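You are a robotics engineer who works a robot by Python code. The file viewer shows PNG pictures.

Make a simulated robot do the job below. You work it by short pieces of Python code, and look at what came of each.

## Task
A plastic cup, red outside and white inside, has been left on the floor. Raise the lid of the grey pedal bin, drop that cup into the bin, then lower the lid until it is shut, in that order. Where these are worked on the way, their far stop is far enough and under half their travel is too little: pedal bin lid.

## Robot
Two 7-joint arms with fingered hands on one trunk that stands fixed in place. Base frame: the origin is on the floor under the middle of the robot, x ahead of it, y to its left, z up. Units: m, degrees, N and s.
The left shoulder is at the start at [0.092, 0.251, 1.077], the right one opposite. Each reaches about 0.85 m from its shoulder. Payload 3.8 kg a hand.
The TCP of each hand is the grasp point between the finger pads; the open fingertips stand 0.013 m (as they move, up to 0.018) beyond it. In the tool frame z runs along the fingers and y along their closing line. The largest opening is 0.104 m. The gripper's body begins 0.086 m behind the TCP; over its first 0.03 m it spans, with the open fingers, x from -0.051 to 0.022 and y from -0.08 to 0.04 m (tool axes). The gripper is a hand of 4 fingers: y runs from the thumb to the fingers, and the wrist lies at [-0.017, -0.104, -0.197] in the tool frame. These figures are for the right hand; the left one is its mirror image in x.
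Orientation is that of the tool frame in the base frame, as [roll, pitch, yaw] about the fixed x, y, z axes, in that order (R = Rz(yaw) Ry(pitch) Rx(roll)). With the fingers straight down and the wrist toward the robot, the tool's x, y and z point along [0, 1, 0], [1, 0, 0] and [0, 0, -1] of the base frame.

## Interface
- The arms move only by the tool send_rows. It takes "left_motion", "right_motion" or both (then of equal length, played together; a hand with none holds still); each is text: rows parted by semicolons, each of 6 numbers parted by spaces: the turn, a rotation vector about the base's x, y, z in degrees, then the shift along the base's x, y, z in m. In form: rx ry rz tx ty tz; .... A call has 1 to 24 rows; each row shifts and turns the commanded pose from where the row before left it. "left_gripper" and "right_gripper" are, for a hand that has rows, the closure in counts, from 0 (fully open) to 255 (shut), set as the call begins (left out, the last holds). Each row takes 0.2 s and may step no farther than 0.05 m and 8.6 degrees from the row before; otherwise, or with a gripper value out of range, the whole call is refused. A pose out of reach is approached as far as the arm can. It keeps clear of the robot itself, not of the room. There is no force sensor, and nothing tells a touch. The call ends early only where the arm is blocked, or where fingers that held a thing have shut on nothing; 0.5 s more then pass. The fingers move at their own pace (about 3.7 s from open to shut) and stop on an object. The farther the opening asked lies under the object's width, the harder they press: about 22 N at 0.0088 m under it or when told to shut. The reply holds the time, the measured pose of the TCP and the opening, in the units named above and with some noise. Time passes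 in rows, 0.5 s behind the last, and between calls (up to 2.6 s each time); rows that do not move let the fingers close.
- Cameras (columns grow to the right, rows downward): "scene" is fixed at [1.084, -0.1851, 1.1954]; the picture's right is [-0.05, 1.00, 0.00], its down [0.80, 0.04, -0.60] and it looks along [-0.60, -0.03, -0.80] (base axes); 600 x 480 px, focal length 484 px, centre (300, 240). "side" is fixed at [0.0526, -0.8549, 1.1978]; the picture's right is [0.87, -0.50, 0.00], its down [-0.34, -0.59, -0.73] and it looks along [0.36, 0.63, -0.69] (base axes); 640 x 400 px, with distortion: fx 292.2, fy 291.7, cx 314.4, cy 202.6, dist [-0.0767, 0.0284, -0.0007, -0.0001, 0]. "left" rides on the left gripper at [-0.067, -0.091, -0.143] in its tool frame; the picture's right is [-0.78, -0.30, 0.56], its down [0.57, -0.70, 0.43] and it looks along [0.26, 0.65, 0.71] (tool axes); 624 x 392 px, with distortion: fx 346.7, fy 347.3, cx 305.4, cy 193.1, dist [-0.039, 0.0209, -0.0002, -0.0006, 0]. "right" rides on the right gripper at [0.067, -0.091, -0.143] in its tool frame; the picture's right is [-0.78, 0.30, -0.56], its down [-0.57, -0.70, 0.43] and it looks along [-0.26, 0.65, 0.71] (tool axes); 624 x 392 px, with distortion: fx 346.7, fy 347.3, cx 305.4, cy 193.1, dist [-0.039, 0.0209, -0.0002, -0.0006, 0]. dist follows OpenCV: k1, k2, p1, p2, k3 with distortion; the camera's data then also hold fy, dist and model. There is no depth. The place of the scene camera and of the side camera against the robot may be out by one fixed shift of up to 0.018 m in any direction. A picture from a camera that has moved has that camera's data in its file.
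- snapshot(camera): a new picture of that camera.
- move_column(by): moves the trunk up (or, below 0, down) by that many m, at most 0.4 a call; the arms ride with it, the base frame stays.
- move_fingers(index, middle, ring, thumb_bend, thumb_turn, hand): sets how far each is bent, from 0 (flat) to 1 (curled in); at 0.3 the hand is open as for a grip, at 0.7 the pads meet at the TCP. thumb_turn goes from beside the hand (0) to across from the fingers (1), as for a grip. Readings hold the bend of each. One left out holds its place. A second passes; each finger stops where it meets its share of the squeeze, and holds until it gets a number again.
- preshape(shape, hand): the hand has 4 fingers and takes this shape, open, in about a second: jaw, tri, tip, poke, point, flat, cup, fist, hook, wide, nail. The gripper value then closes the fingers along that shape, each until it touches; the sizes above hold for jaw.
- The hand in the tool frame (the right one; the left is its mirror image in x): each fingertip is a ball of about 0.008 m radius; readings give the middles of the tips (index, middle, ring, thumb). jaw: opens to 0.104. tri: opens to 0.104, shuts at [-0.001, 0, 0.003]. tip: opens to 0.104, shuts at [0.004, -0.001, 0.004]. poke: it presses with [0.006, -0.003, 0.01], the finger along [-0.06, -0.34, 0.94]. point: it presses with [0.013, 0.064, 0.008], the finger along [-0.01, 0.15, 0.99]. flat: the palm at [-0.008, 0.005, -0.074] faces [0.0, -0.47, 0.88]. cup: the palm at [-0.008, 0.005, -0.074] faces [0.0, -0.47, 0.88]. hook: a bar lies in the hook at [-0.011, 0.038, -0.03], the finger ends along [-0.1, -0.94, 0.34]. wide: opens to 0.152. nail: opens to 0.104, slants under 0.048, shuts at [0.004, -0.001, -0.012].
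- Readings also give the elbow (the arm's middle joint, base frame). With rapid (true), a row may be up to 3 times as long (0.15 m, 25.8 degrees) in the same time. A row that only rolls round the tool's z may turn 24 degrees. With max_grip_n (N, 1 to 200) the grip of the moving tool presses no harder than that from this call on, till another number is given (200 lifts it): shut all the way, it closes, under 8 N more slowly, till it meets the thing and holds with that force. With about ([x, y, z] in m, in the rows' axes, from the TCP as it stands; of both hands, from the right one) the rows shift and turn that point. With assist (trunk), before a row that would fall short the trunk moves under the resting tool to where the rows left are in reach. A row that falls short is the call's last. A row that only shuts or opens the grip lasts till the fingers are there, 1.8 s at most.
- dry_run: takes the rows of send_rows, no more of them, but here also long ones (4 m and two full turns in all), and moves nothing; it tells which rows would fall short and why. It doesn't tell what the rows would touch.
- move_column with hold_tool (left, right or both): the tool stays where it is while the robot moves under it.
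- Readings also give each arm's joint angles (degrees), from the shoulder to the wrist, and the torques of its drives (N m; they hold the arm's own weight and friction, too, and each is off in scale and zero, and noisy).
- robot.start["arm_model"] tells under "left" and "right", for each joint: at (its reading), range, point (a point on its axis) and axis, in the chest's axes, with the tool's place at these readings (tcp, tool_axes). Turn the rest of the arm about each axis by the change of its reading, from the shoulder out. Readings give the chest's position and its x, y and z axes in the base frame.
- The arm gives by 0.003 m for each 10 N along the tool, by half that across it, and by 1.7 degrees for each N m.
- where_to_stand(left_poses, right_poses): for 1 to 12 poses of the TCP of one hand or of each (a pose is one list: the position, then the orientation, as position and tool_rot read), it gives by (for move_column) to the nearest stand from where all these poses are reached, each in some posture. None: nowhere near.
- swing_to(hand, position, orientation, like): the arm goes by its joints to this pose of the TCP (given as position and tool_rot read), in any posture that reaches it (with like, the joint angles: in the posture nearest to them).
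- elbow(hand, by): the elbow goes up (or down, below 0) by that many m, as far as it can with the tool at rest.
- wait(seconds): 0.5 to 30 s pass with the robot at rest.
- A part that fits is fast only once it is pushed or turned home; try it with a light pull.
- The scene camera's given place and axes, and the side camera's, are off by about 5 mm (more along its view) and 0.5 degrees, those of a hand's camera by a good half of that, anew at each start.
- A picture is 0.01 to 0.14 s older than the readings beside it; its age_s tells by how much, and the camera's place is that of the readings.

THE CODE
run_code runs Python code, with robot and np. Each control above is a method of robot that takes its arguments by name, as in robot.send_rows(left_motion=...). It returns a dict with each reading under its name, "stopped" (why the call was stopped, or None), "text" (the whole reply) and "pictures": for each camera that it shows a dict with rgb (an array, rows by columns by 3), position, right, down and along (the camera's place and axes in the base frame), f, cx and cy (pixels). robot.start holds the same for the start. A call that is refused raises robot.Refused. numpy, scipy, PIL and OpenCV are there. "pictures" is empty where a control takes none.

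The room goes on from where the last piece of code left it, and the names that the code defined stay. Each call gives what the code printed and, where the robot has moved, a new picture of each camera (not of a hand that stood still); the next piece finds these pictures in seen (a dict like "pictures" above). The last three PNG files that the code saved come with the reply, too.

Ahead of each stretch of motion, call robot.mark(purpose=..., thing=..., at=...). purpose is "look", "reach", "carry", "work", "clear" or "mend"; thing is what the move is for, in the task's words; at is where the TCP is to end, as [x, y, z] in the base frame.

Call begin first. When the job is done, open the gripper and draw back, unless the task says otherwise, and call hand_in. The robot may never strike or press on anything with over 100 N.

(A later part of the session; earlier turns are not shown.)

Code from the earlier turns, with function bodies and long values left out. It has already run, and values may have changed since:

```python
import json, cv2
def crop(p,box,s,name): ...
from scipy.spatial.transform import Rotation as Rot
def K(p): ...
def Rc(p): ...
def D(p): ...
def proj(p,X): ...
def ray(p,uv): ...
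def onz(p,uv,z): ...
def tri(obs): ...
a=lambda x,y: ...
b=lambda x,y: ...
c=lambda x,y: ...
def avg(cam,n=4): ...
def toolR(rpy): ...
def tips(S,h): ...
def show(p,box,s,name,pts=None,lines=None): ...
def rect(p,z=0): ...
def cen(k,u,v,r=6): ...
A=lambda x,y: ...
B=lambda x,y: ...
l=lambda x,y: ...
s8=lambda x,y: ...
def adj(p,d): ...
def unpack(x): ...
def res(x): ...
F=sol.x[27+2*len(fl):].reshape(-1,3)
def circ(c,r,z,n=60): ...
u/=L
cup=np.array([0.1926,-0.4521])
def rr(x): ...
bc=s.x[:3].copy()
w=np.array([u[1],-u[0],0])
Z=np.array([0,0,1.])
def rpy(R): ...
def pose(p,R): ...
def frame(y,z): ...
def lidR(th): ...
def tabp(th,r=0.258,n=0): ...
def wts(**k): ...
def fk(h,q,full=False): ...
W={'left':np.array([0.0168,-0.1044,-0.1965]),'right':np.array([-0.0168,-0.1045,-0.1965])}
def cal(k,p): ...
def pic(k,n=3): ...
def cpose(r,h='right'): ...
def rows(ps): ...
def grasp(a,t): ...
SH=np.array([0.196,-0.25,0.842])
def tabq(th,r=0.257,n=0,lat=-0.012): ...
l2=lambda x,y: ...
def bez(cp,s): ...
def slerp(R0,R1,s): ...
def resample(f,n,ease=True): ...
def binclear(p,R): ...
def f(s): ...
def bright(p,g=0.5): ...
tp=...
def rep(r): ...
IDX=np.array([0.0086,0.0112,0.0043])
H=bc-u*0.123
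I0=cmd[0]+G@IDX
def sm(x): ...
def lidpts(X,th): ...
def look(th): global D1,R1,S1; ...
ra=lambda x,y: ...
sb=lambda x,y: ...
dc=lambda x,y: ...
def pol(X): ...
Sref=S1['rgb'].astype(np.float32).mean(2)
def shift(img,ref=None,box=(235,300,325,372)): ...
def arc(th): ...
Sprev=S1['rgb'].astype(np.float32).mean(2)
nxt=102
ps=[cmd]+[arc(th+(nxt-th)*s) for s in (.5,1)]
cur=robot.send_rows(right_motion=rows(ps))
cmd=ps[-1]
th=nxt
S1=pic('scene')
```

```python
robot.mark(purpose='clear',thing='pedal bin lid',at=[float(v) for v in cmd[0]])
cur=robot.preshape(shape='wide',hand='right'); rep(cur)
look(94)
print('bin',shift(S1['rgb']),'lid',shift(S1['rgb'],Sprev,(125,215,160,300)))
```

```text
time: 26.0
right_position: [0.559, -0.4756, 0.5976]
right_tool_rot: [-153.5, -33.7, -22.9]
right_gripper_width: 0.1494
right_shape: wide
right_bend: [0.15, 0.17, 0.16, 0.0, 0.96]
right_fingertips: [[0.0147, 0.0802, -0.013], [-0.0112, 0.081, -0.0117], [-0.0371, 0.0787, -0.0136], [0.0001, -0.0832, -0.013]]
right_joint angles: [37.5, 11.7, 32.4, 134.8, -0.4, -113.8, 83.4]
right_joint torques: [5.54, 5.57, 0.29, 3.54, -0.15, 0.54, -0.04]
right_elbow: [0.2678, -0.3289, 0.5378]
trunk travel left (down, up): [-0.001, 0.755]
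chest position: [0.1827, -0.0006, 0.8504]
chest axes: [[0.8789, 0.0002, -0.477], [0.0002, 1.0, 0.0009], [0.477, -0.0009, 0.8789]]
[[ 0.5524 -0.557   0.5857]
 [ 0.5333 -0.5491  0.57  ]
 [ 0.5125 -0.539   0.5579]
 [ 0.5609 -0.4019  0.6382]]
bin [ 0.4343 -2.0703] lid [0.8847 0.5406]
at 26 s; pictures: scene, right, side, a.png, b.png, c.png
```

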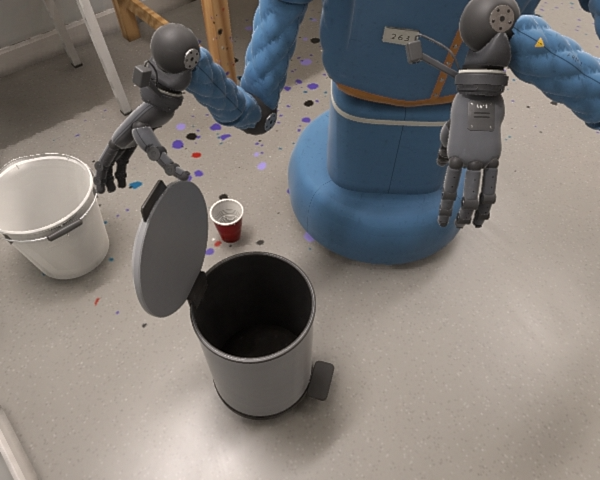

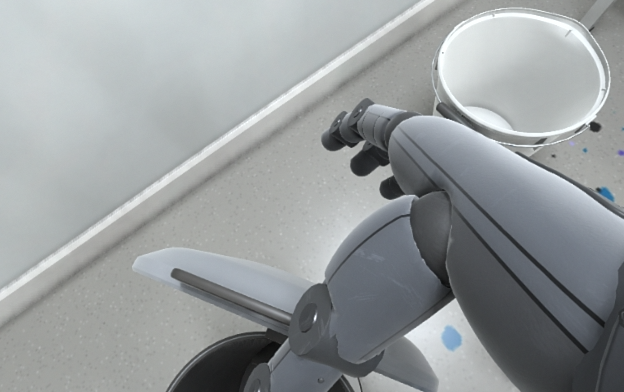

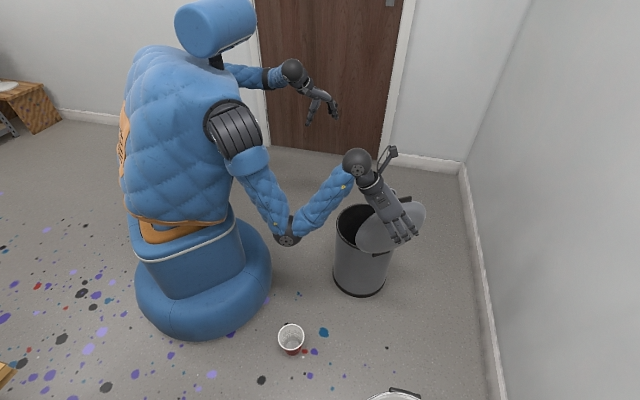

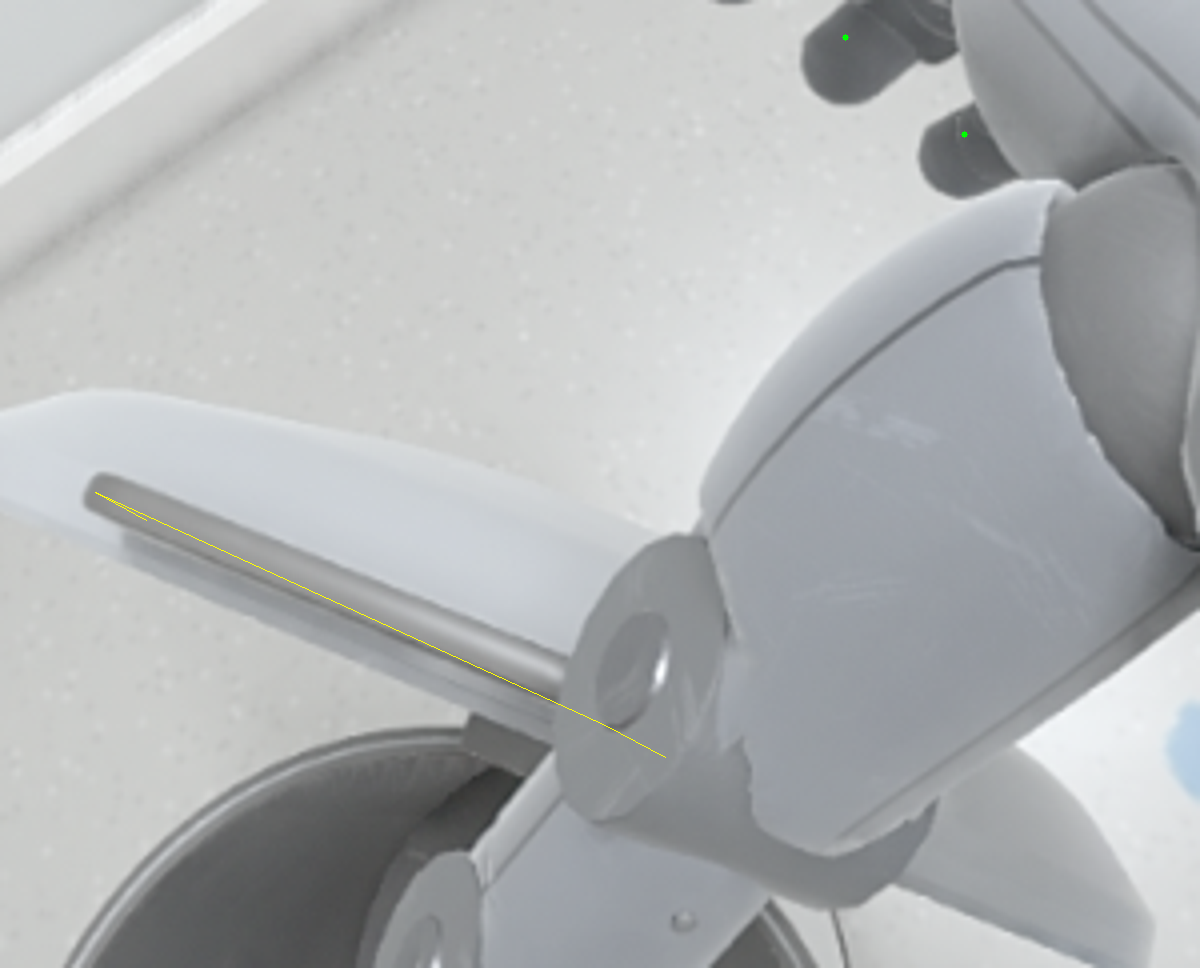

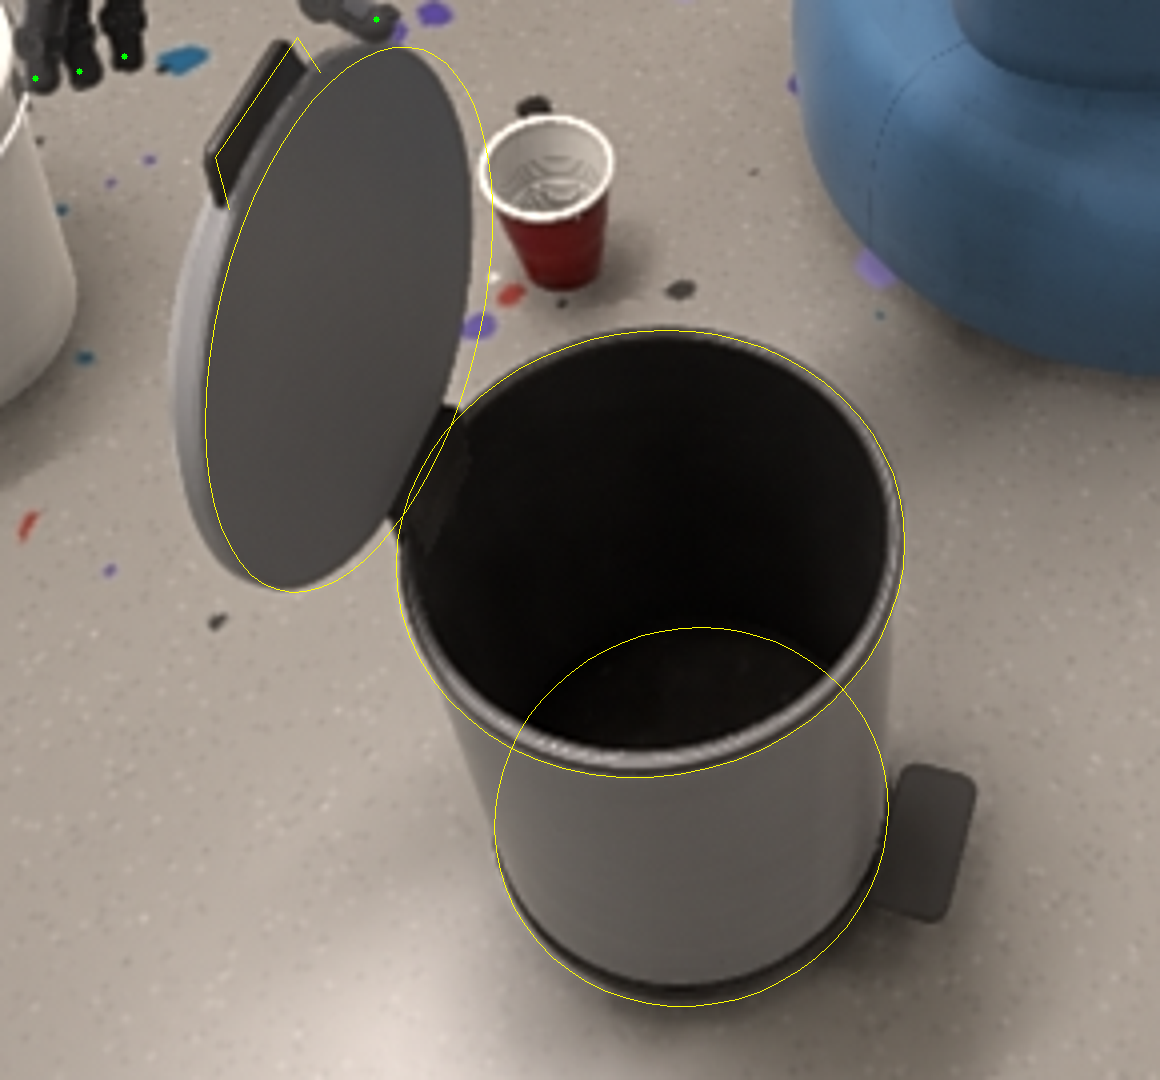

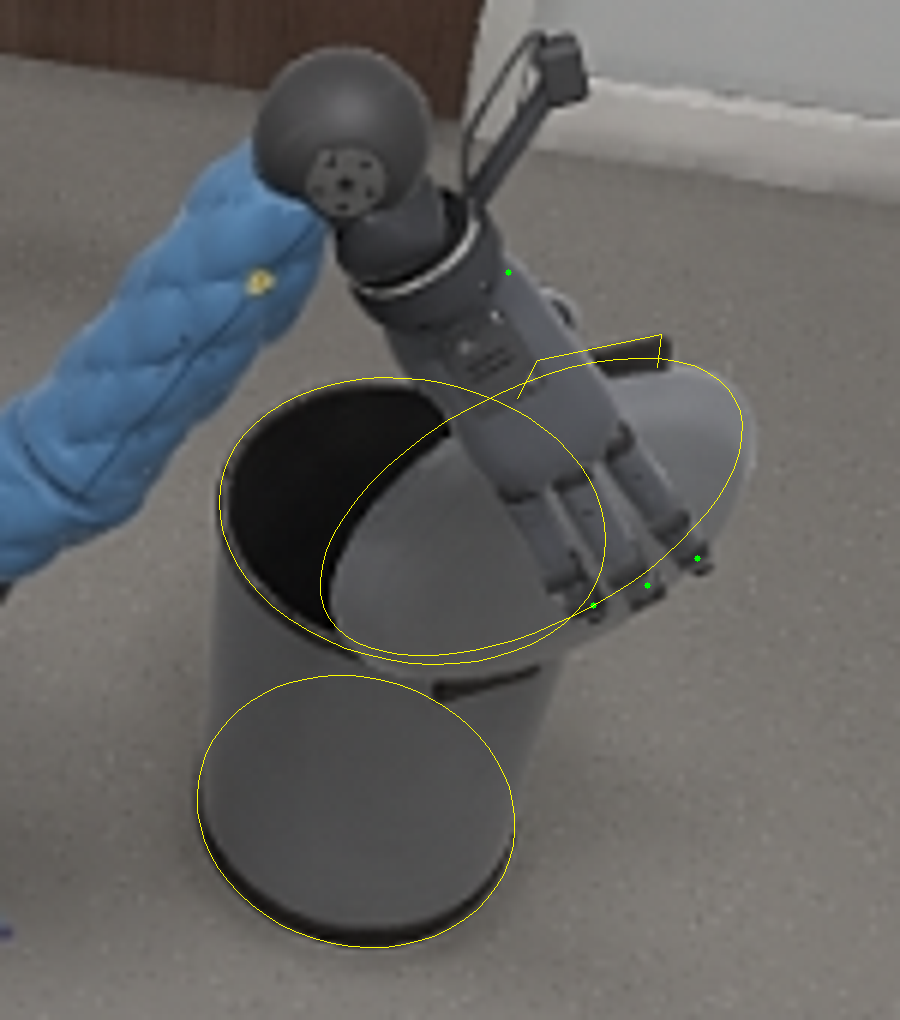

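```python
sp=shift(S1['rgb'],Sref,(312,358,342,410)); print(sp)
pm=(F[2]+F[3])/2; pm2=onz(S1,proj(S1,pm)[0]+sp,pm[2]); print(pm2-pm)
dyaw=np.arctan2(*(pm2-H)[[1,0]])-np.arctan2(*(pm-H)[[1,0]]); print(np.degrees(dyaw),(pm2-pm)@u)
u0,w0,bc0,tp0,I00=u.copy(),w.copy(),bc.copy(),np.array(tp),I0.copy()
Q=Rot.from_rotvec(Z*dyaw).as_matrix()
u=Q@u0;w=Q@w0;bc=H+Q@(bc0-H);tp=H+(tp0-H)@Q.T;I0=H+Q@(I00-H)
print(bc,u)
# obstacle points: lid (dome), tab, bin wall
def obst(th):
    L=np.vstack([circ(bc,r_,z_,50) for r_,z_ in((0.1245,0.345),(0.1245,0.357),(0.105,0.372),(0.07,0.378),(0.03,0.382),(0.1,0.345),(0.07,0.345),(0.035,0.345))]+[np.linspace(tp[1],tp[2],8)])
    return np.vstack([lidpts(L,th)]+[circ(bc,0.1245,z_,60) for z_ in np.arange(0.345,0.1,-0.02)]+[circ(bc,0.116,0.345,60)])
from scipy.spatial import cKDTree
OB=cKDTree(obst(94.5))
def seg(a_,b_,n=5): return np.linspace(a_,b_,n)
def handpts(op):
    y=op/2+0.008; z=0.003 if op<0.11 else -0.005
    return np.vstack([seg([x,y,z],[x,0.035,-0.07]) for x in(0.014,-0.011,-0.037)]+[seg([0,-y,z],[0,-0.045,-0.1])]+[seg([x,0.03,-0.07],[x*.5-.01,-0.09,-0.18],6) for x in(0.014,-0.04)]+[[[0.067,-0.091,-0.143]]])
def chk(ps,op,extra=None):
    for p,R in ps:
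        X=handpts(op); 
        if extra is not None: X=np.vstack([X,extra])
        print(p,p+R@W['right'],round(np.linalg.norm(p+R@W['right']-SH),3),round(OB.query(p+X@R.T)[0].min(),3))
def yawR(yaw): return frame([np.cos(np.radians(yaw)),np.sin(np.radians(yaw)),0],-Z)
RCUP=yawR(-70)
p0,R0=cmd; pc=np.array([*cup,0.16])
def f(s): return bez([p0,p0+[-0.15,-0.02,0.0],[0.27,-0.52,0.40],pc+[0,0,0.14],pc],s),slerp(R0,RCUP,sm(s/0.9)*0.5+0.5*min(1,s/0.9))
ps=resample(f,18); chk(ps,0.15)
print(robot.dry_run(right_motion=rows(ps+[(np.array([*cup,0.085]),RCUP)]))['text'])
```

```text
[ 0.7402 -3.1024]
[-0.0077  0.0016  0.    ]
1.5197353806926786 -0.00036530179195195503
[ 0.6165 -0.3083  0.3434] [0.2237 0.9747 0.    ]
max step share 0.7454719915440171
[ 0.5582 -0.4762  0.5977] [ 0.4338 -0.418   0.7736] 0.299 0.043
[ 0.5416 -0.4784  0.5968] [ 0.4184 -0.4201  0.7735] 0.288 0.044
[ 0.5126 -0.4823  0.5912] [ 0.392  -0.4237  0.7696] 0.272 0.049
[ 0.4779 -0.4867  0.5783] [ 0.3613 -0.4274  0.7592] 0.256 0.051
[ 0.4453 -0.4902  0.5607] [ 0.3332 -0.43    0.7441] 0.247 0.06
[ 0.4147 -0.4927  0.5396] [ 0.3076 -0.4313  0.7256] 0.243 0.073
[ 0.3859 -0.4941  0.5161] [ 0.2841 -0.4311  0.7044] 0.244 0.091
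[ 0.3587 -0.4944  0.4905] [ 0.2625 -0.4294  0.6812] 0.25 0.113
[ 0.3331 -0.4935  0.4635] [ 0.2427 -0.4262  0.6561] 0.26 0.138
[ 0.309  -0.4914  0.4352] [ 0.2244 -0.4214  0.6295] 0.274 0.166
[ 0.2864 -0.4882  0.4057] [ 0.2077 -0.4151  0.6014] 0.292 0.177
[ 0.2654 -0.4838  0.3752] [ 0.1925 -0.4073  0.5718] 0.313 0.185
[ 0.2462 -0.4785  0.3437] [ 0.1788 -0.3984  0.5409] 0.336 0.197
[ 0.2291 -0.4723  0.3112] [ 0.1669 -0.3886  0.5085] 0.362 0.212
[ 0.2147 -0.4658  0.2775] [ 0.1571 -0.3785  0.4746] 0.391 0.229
[ 0.2034 -0.4596  0.2425] [ 0.1496 -0.3692  0.4393] 0.422 0.248
[ 0.1959 -0.4547  0.2063] [ 0.1444 -0.3622  0.4028] 0.456 0.266
[ 0.193  -0.4525  0.1768] [ 0.1415 -0.36    0.3733] 0.485 0.269
[ 0.1926 -0.4521  0.16  ] [ 0.1411 -0.3596  0.3565] 0.501 0.269
right hand would fall short: row 4, 5, 6, 7, 8 (row 4: joint 4 at its end (1 is at the shoulder); short by 0.021 m and 2.0 degrees; another posture of the arm reaches the last pose; with assist the robot looks for a place from which the rows are in reach)
right fingertips at the last pose, as now bent (base frame): [[0.234, -0.522, 0.098], [0.209, -0.531, 0.097], [0.184, -0.538, 0.098], [0.164, -0.373, 0.098]]
at 26 s; pictures: scene, side
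```

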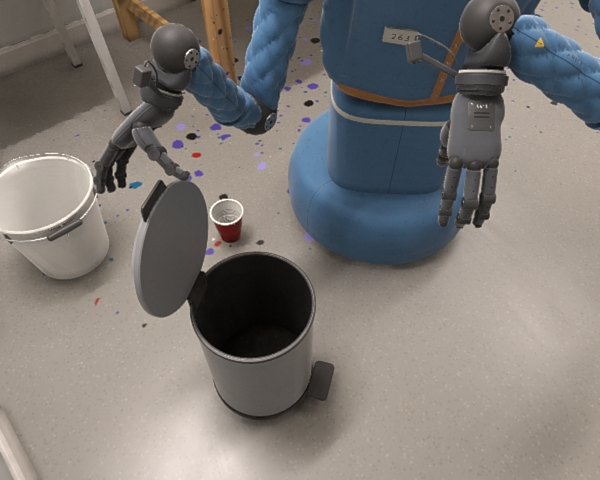

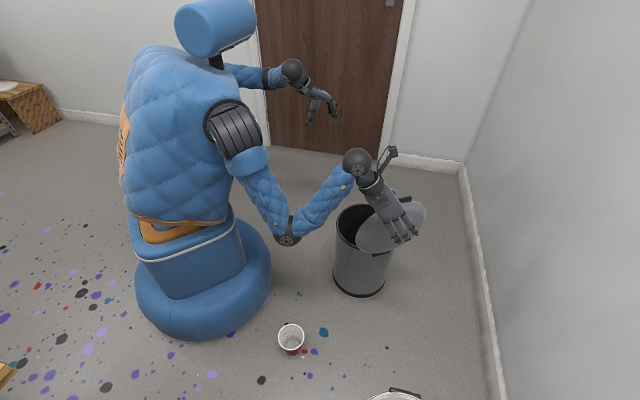

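```python
pc=np.array([*cup,0.135])
def f(s): return bez([p0,p0+[-0.14,-0.035,-0.015],[0.28,-0.55,0.38],pc+[0,0,0.15],pc],s),slerp(R0,RCUP,min(1,s/0.9))
ps=resample(f,19); chk(ps,0.13)
d=robot.dry_run(right_motion=rows(ps+[(np.array([*cup,0.08]),RCUP)]))['text'];print(d)
if 'every row is in reach' in d:
    robot.mark(purpose='reach',thing='plastic cup',at=[0.1926,-0.4521,0.09])
    cur=robot.send_rows(right_motion=rows(ps),right_gripper=40); cmd=ps[-1]; rep(cur)
    R1=pic('right');S1=pic('scene');D1=pic('side')
    ln=[circ(cup,0.0475,0.111),circ(cup,0.029,0)]
    show(R1,(100,100,500,392),3,'a.png',tips(cur,'right'),ln)
    show(S1,(170,130,300,260),7,'b.png',tips(cur,'right'),ln)
    show(D1,(240,260,340,380),8,'c.png',tips(cur,'right'),ln)
```

```text
max step share 0.7223355947206477
[ 0.5582 -0.4762  0.5977] [ 0.4338 -0.418   0.7736] 0.299 0.036
[ 0.5426 -0.4801  0.5952] [ 0.4204 -0.4216  0.7725] 0.291 0.032
[ 0.5157 -0.4867  0.5871] [ 0.3974 -0.4278  0.7669] 0.279 0.036
[ 0.4838 -0.4941  0.5721] [ 0.3702 -0.4343  0.7546] 0.268 0.038
[ 0.4536 -0.5002  0.5532] [ 0.3447 -0.4393  0.7382] 0.262 0.046
[ 0.4251 -0.5049  0.5316] [ 0.3206 -0.4427  0.7188] 0.26 0.059
[ 0.3979 -0.508   0.508 ] [ 0.298  -0.4444  0.6971] 0.263 0.078
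[ 0.372  -0.5095  0.4828] [ 0.2765 -0.4443  0.6737] 0.269 0.1
[ 0.3473 -0.5094  0.4565] [ 0.2562 -0.4424  0.6489] 0.279 0.125
[ 0.3238 -0.5078  0.4292] [ 0.2371 -0.4387  0.6229] 0.292 0.151
[ 0.3014 -0.5045  0.401 ] [ 0.2192 -0.4333  0.5959] 0.308 0.164
[ 0.2803 -0.4997  0.3721] [ 0.2026 -0.426   0.5679] 0.326 0.173
[ 0.2606 -0.4935  0.3425] [ 0.1875 -0.4171  0.539 ] 0.346 0.184
[ 0.2426 -0.486   0.312 ] [ 0.1742 -0.4067  0.5091] 0.369 0.199
[ 0.2267 -0.4778  0.2807] [ 0.1628 -0.3952  0.478 ] 0.393 0.216
[ 0.2131 -0.4692  0.2484] [ 0.154  -0.3831  0.4456] 0.42 0.234
[ 0.2026 -0.4613  0.2148] [ 0.1481 -0.3714  0.4116] 0.45 0.255
[ 0.1957 -0.4552  0.1799] [ 0.1442 -0.3628  0.3764] 0.482 0.267
[ 0.193  -0.4525  0.1512] [ 0.1415 -0.3601  0.3477] 0.509 0.269
[ 0.1926 -0.4521  0.135 ] [ 0.1411 -0.3596  0.3315] 0.525 0.269
every row is in reach
right fingertips at the last pose, as now bent (base frame): [[0.234, -0.522, 0.094], [0.209, -0.531, 0.092], [0.184, -0.538, 0.093], [0.164, -0.373, 0.093]]
time: 30.9
right_position: [0.1906, -0.4501, 0.1354]
right_tool_rot: [179.9, -0.3, 19.8]
right_gripper_width: 0.1282
right_shape: wide
right_bend: [0.23, 0.23, 0.22, 0.0, 0.97]
right_fingertips: [[0.014, 0.0719, -0.0044], [-0.0105, 0.0725, -0.003], [-0.0366, 0.0713, -0.0072], [-0.0008, -0.0726, -0.0041]]
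right_joint angles: [-16.0, 12.8, 2.7, 76.9, -49.6, -33.7, 120.6]
right_joint torques: [-4.96, 3.99, 1.69, 2.24, -0.34, -0.17, 0.08]
right_elbow: [-0.004, -0.3244, 0.5973]
right joints allow a turn about the tool's z of: [220.0, -190.0]
trunk travel left (down, up): [-0.001, 0.755]
chest position: [0.1821, -0.0007, 0.8495]
chest axes: [[0.8791, 0.0004, -0.4766], [0.0, 1.0, 0.0008], [0.4766, -0.0007, 0.8791]]
[[ 0.2281 -0.513   0.14  ]
 [ 0.2053 -0.5219  0.1385]
 [ 0.1803 -0.5296  0.1425]
 [ 0.1652 -0.3821  0.1394]]
at 31 s; pictures: scene, right, side, a.png, b.png, c.png
```

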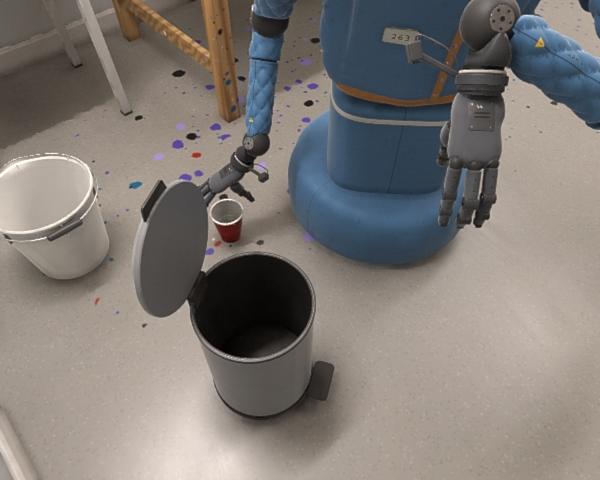

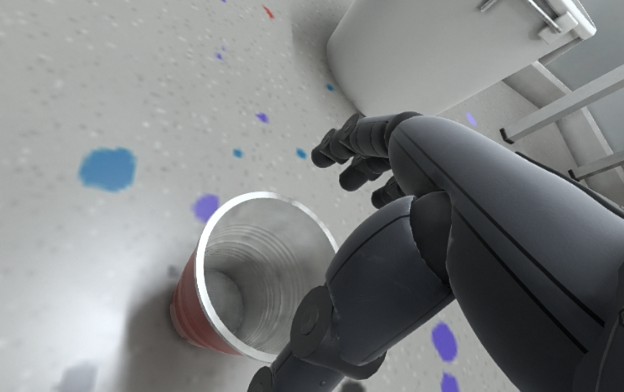

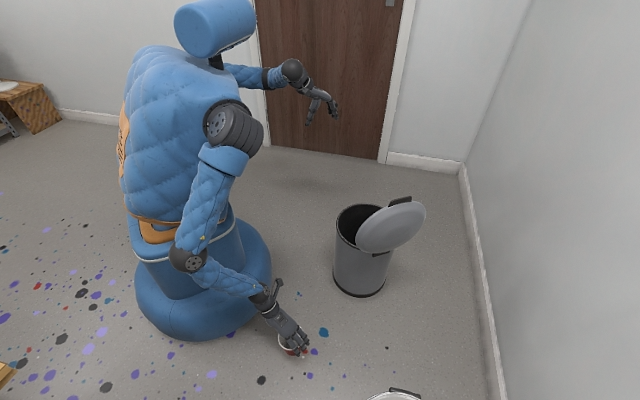

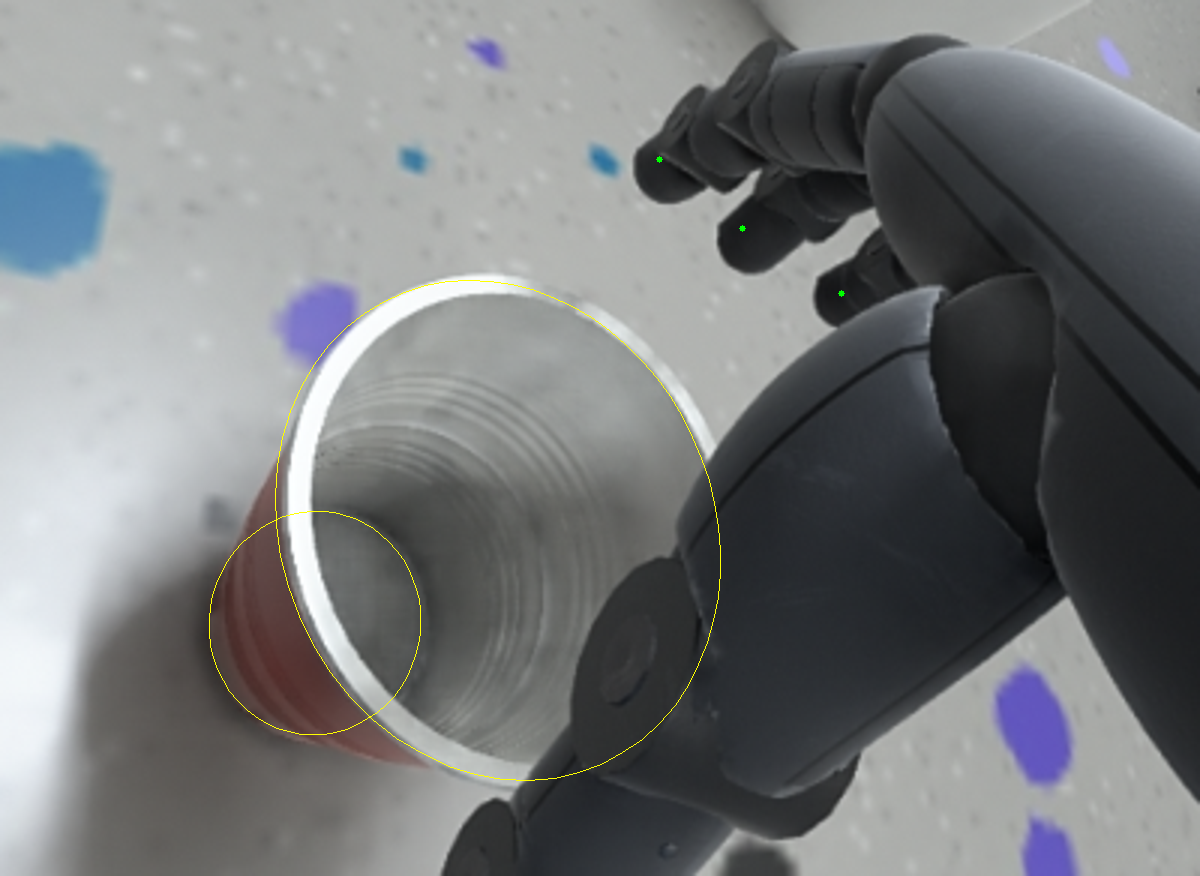

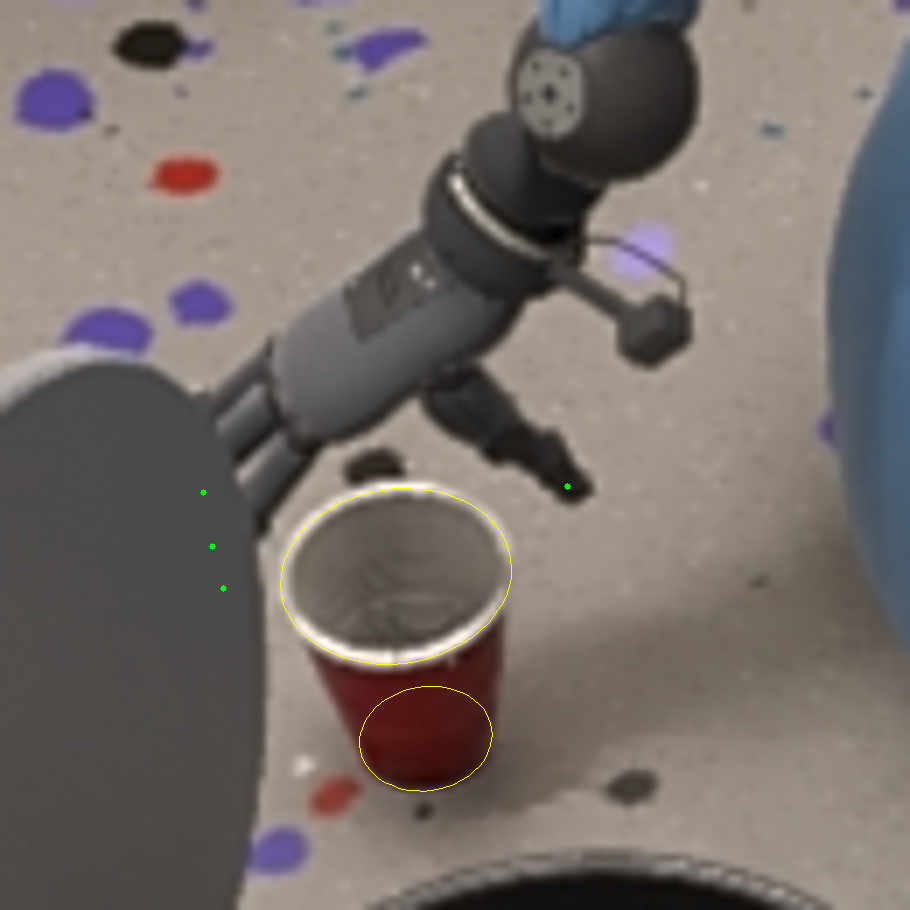

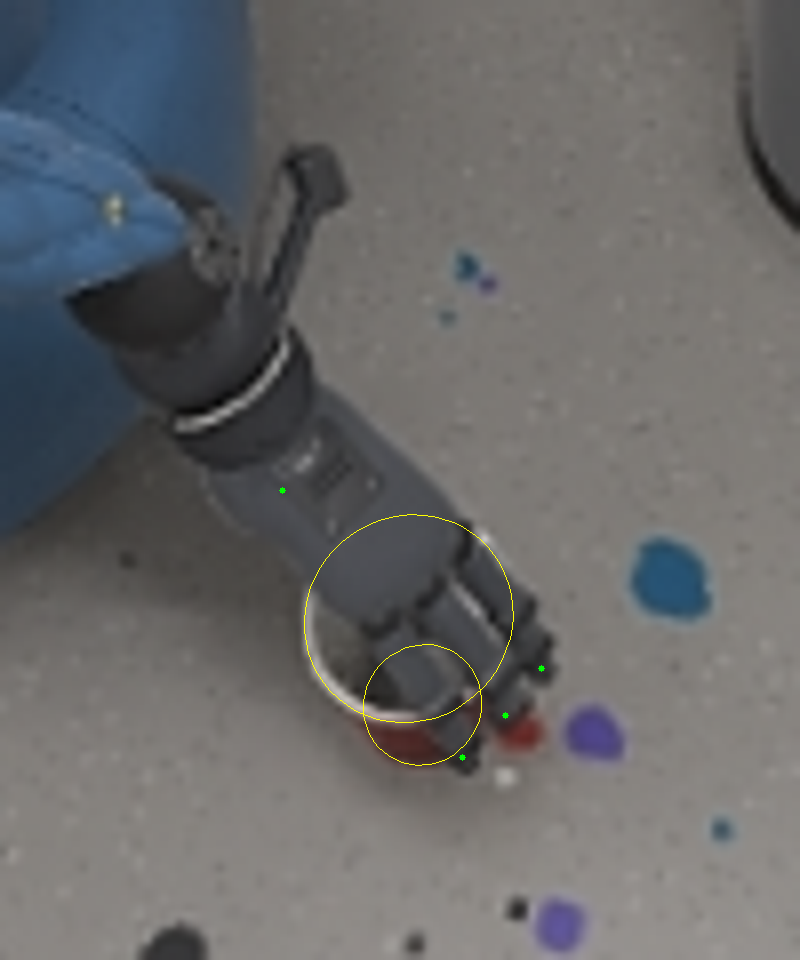

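```python
dy=RCUP[:,1]; RG=frame(dy,-Z*np.cos(np.radians(6))+dy*np.sin(np.radians(6)))
pg=np.array([*cup,0.092])+np.array([0.0,-0.002,0])
ps=[(cmd[0]+(pg-cmd[0])*s,slerp(cmd[1],RG,s)) for s in (0,.2,.5,.8,1)]
cur=robot.send_rows(right_motion=rows(ps),right_gripper=52); cmd=ps[-1]; print(cur['right_gripper_width'],cur['stopped'])
cur=robot.send_rows(right_motion='0 0 0 0 0 0',right_gripper=255,max_grip_n=8); rep(cur)
def cuplook():
    global R1,S1,D1
    R1=pic('right');S1=pic('scene');D1=pic('side')
    show(bright(R1,.7),(100,100,500,392),3,'a.png',tips(cur,'right'),ln)
    show(S1,(170,130,300,260),7,'b.png',tips(cur,'right'),ln)
cuplook()
```

```text
0.1213 None
time: 35.1
right_position: [0.1904, -0.4526, 0.0925]
right_tool_rot: [173.9, -0.2, 20.0]
right_gripper_width: 0.1077
right_shape: wide
right_bend: [0.34, 0.45, 0.43, 0.02, 0.97]
right_fingertips: [[0.012, 0.054, 0.0042], [-0.0109, 0.0395, 0.0033], [-0.0332, 0.0427, -0.0001], [-0.0002, -0.0714, -0.004]]
right_joint angles: [-5.9, 11.3, -2.0, 56.8, -73.2, -35.7, 145.5]
right_joint torques: [-4.86, 3.61, 0.99, 1.71, -0.23, -0.43, 0.0]
right_elbow: [0.0426, -0.3123, 0.5639]
right joints allow a turn about the tool's z of: [220.0, -200.0]
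trunk travel left (down, up): [-0.001, 0.755]
chest position: [0.1819, -0.0006, 0.85]
chest axes: [[0.8794, 0.0003, -0.476], [0.0, 1.0, 0.0007], [0.476, -0.0006, 0.8794]]
[[ 0.2202 -0.4994  0.0941]
 [ 0.1937 -0.4936  0.0934]
 [ 0.1737 -0.5038  0.097 ]
 [ 0.1658 -0.3856  0.0889]]
at 35 s; pictures: scene, right, side, a.png, b.png
```

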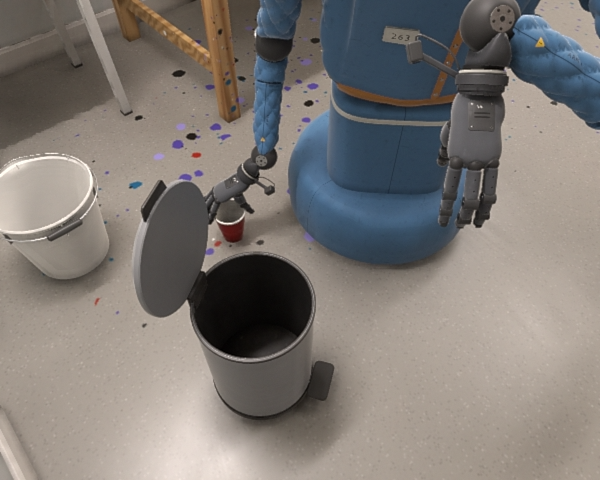

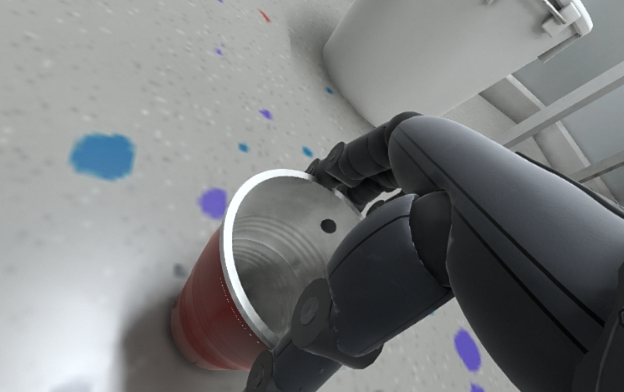

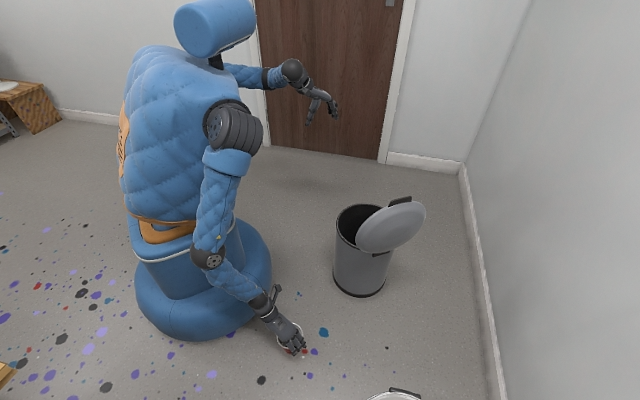

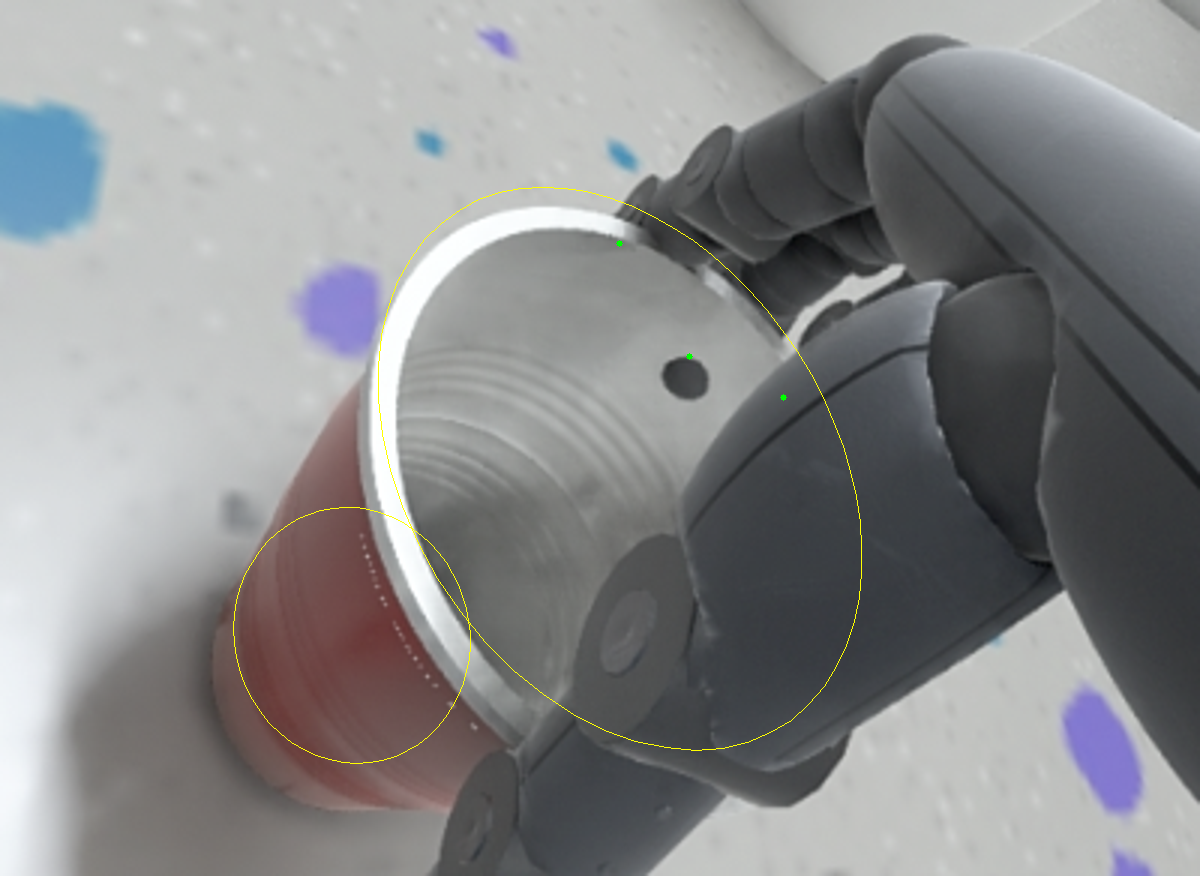

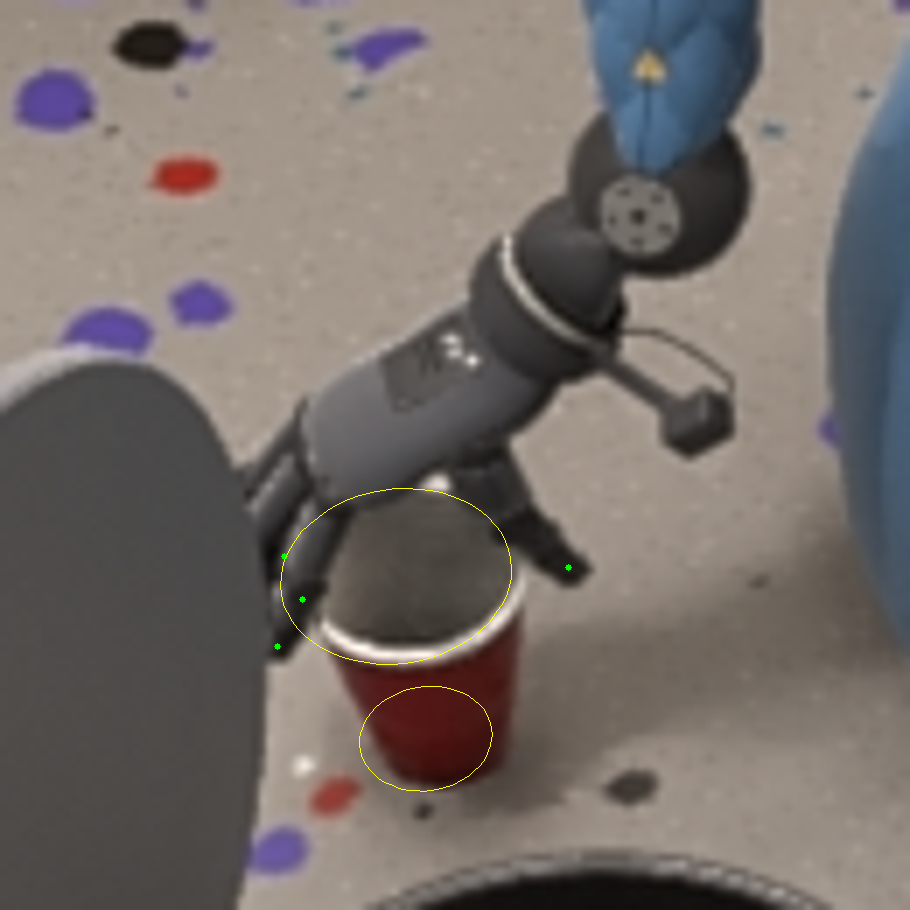

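```python
robot.mark(purpose='carry',thing='plastic cup',at=[float(bc[0]),float(bc[1]),0.36])
Rg0=R1
ps=[(cmd[0]+np.array([0.1*z*z/0.06,0,z]),RG) for z in (0,.004,.012,.024,.038,.051,.06)]
cur=robot.send_rows(right_motion=rows(ps)); cmd=ps[-1]; rep(cur); cuplook()
```

```text
time: 36.9
right_position: [0.199, -0.4528, 0.1538]
right_tool_rot: [173.9, -0.1, 20.0]
right_gripper_width: 0.0907
right_shape: wide
right_bend: [0.39, 0.48, 0.48, 0.4, 0.97]
right_fingertips: [[0.0108, 0.0457, 0.0066], [-0.0105, 0.0352, 0.0062], [-0.0328, 0.036, 0.0002], [-0.0006, -0.0619, -0.0004]]
right_joint angles: [-17.1, 12.8, 0.2, 79.6, -57.7, -40.4, 127.6]
right_joint torques: [-4.9, 2.75, 1.44, 2.19, -0.45, -0.25, 0.12]
right_elbow: [-0.0099, -0.3214, 0.6017]
right joints allow a turn about the tool's z of: [230.0, -190.0]
trunk travel left (down, up): [-0.001, 0.755]
chest position: [0.182, -0.0006, 0.8498]
chest axes: [[0.8794, 0.0004, -0.4762], [0.0, 1.0, 0.0008], [0.4762, -0.0007, 0.8794]]
[[ 0.2249 -0.4925  0.1521]
 [ 0.2013 -0.4899  0.1514]
 [ 0.1804 -0.4977  0.1574]
 [ 0.1774 -0.3951  0.1476]]
at 37 s; pictures: scene, right, side, a.png, b.png
```

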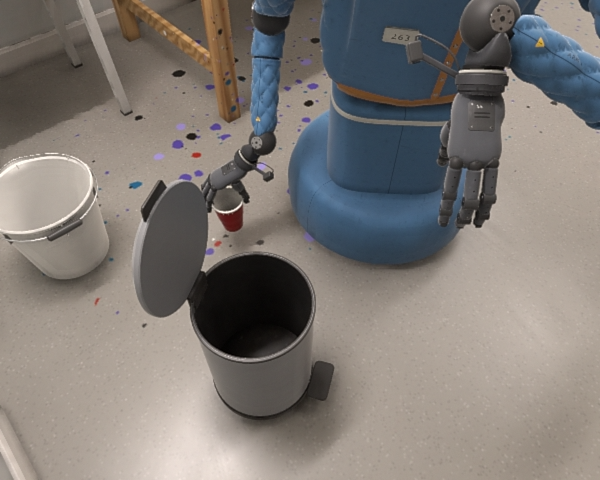

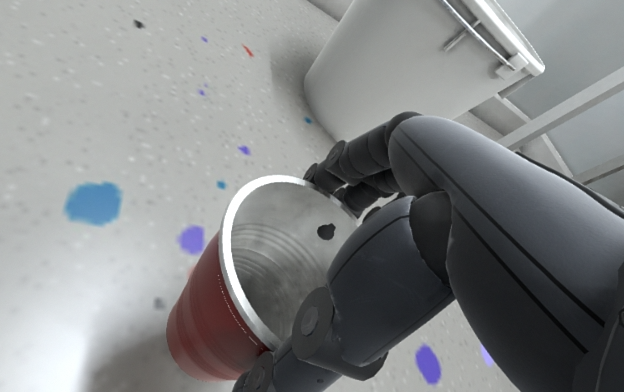

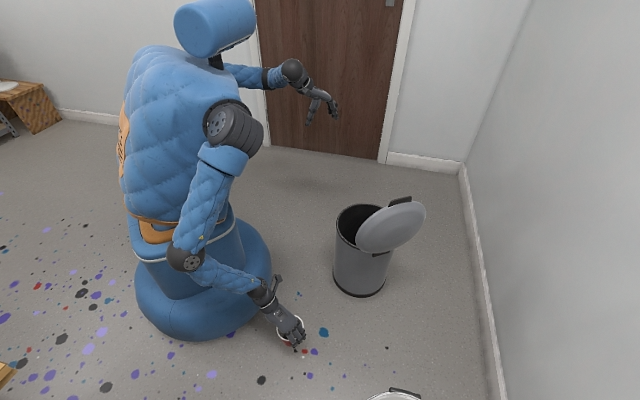

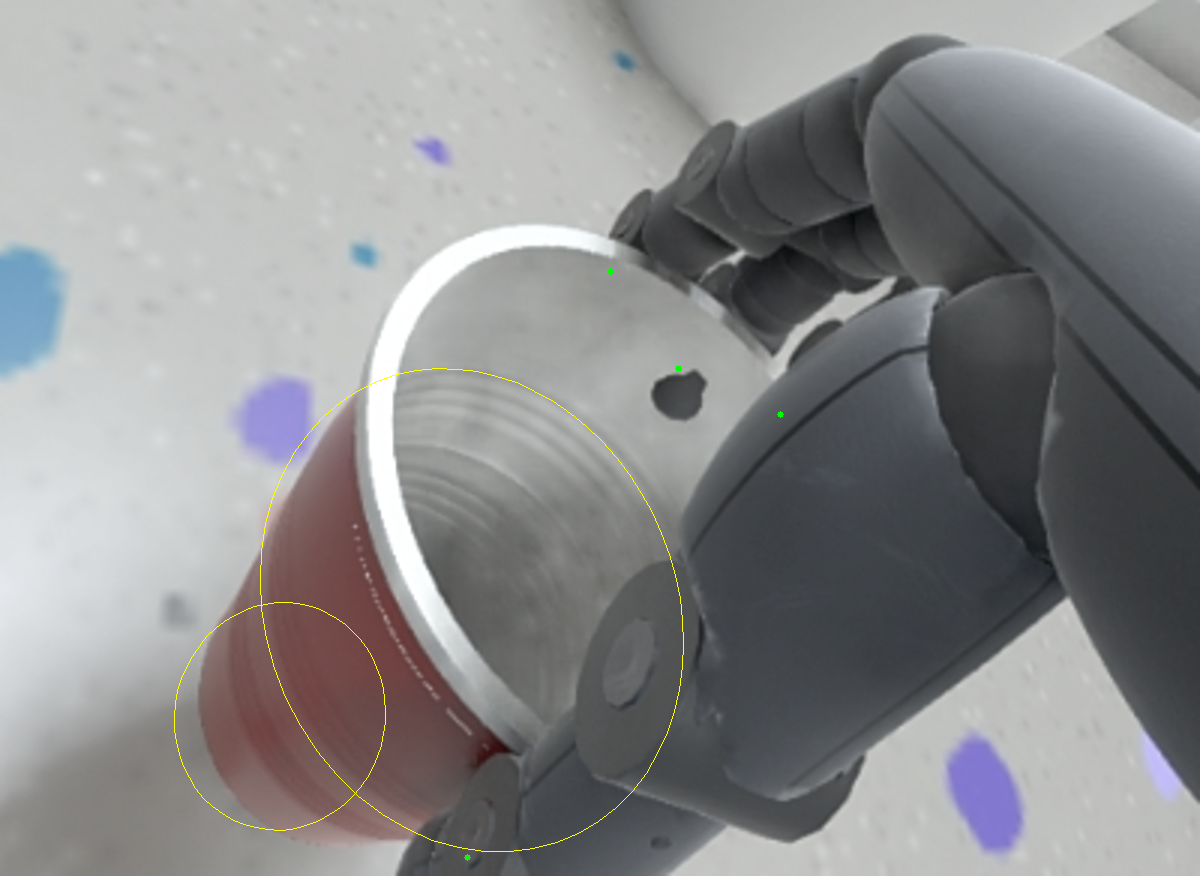

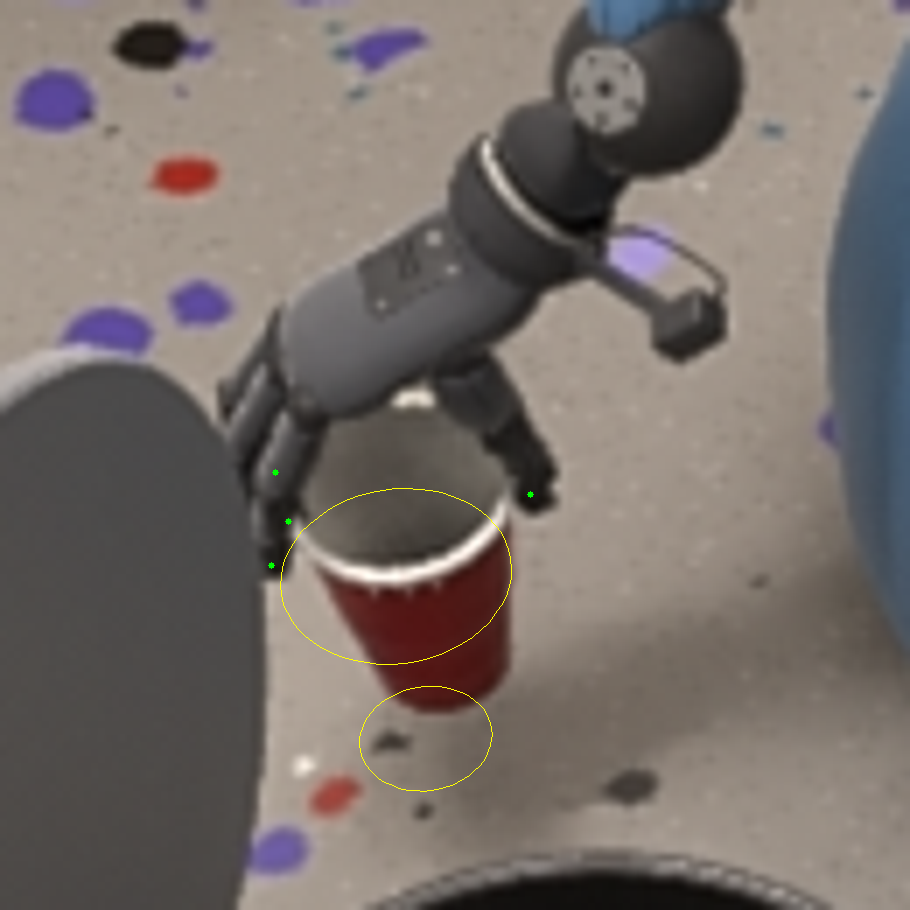

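```python
CUPP=np.vstack([circ([0,-0.008],r_,z_,14) for r_,z_ in((0.049,-0.016),(0.04,0.04),(0.031,0.097))])
p0,R0=cmd
def tiltR(yaw,t): 
    dy=yawR(yaw)[:,1]; return frame(dy,-Z*np.cos(np.radians(t))+dy*np.sin(np.radians(t)))
RD=tiltR(-70,4); pd=np.array([bc[0],bc[1],0.315])
XH=np.vstack([handpts(0.095),CUPP])
from scipy.optimize import minimize
def mk(x):
    cp=[p0,p0+[0.03,0,0.1],x[0:3],x[3:6],pd+[x[6],x[7],x[8]],pd]
    return lambda s:(bez(cp,s),slerp(R0,RD,s))
def cost(x):
    f=mk(x); ps=[f(s) for s in np.linspace(0,1,50)]; Pp=np.array([p for p,R in ps])
    c_=np.sum(np.diff(Pp,axis=0)**2)*50+np.sum(np.diff(Pp,2,axis=0)**2)*2000
    for p,R in ps:
        c_+=300*max(0,0.268-np.linalg.norm(p+R@W['right']-SH))**2+300*max(0,0.04-OB.query(p+XH@R.T)[0].min())**2
    return c_
o=minimize(cost,[0.40,-0.42,0.40,0.45,-0.28,0.58,0,0,0.22],method='L-BFGS-B',options=dict(maxiter=60)); print(o.x)
ps=resample(mk(o.x),24); chk(ps,0.095,CUPP)
print(robot.dry_run(right_motion=rows(ps))['text'])
```

```text
[ 0.3685 -0.2811  0.3511  0.4856 -0.2778  0.6924 -0.0179 -0.0006  0.1608]
max step share 0.6471750763141437
[ 0.1986 -0.4541  0.152 ] [ 0.1402 -0.3429  0.3365] 0.517 0.267
[ 0.2035 -0.4529  0.1656] [ 0.1452 -0.3418  0.3503] 0.503 0.262
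[ 0.2143 -0.4465  0.1882] [ 0.1561 -0.3358  0.373 ] 0.478 0.251
[ 0.2298 -0.435   0.2142] [ 0.1717 -0.3245  0.3992] 0.45 0.234
[ 0.2461 -0.4221  0.239 ] [ 0.1881 -0.3119  0.4242] 0.422 0.215
[ 0.2629 -0.4088  0.2633] [ 0.205  -0.2988  0.4486] 0.397 0.195
[ 0.2801 -0.3957  0.2873] [ 0.2222 -0.2859  0.4728] 0.372 0.176
[ 0.2977 -0.3829  0.3112] [ 0.2399 -0.2733  0.4969] 0.349 0.156
[ 0.3157 -0.3706  0.3352] [ 0.258  -0.2612  0.521 ] 0.327 0.136
[ 0.3342 -0.3589  0.359 ] [ 0.2766 -0.2497  0.5449] 0.308 0.116
[ 0.3534 -0.3478  0.3826] [ 0.2958 -0.2389  0.5687] 0.291 0.095
[ 0.3733 -0.3375  0.4059] [ 0.3159 -0.2288  0.5922] 0.278 0.074
[ 0.3943 -0.328   0.4286] [ 0.337  -0.2195  0.615 ] 0.269 0.054
[ 0.4168 -0.3194  0.4502] [ 0.3595 -0.2111  0.6368] 0.265 0.043
[ 0.4413 -0.3118  0.4699] [ 0.3841 -0.2038  0.6567] 0.268 0.035
[ 0.4686 -0.3055  0.486 ] [ 0.4115 -0.1979  0.673 ] 0.279 0.039
[ 0.4993 -0.3013  0.4947] [ 0.4424 -0.1941  0.6819] 0.299 0.045
[ 0.5309 -0.3     0.4898] [ 0.4741 -0.1931  0.6773] 0.328 0.046
[ 0.5571 -0.301   0.4712] [ 0.5005 -0.1945  0.659 ] 0.36 0.038
[ 0.5765 -0.303   0.4454] [ 0.52   -0.1968  0.6335] 0.389 0.045
[ 0.591  -0.3049  0.4166] [ 0.5346 -0.1991  0.6048] 0.417 0.055
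[ 0.6019 -0.3066  0.3862] [ 0.5456 -0.201   0.5746] 0.443 0.054
[ 0.61   -0.3078  0.3549] [ 0.5537 -0.2024  0.5434] 0.468 0.049
[ 0.6146 -0.3083  0.3294] [ 0.5585 -0.2031  0.5181] 0.488 0.051
[ 0.6165 -0.3083  0.315 ] [ 0.5604 -0.2032  0.5037] 0.499 0.056
every row is in reach
right fingertips at the last pose, as now bent (base frame): [[0.642, -0.347, 0.313], [0.618, -0.344, 0.312], [0.597, -0.352, 0.318], [0.595, -0.249, 0.311]]
at 37 s; pictures: scene, side
```

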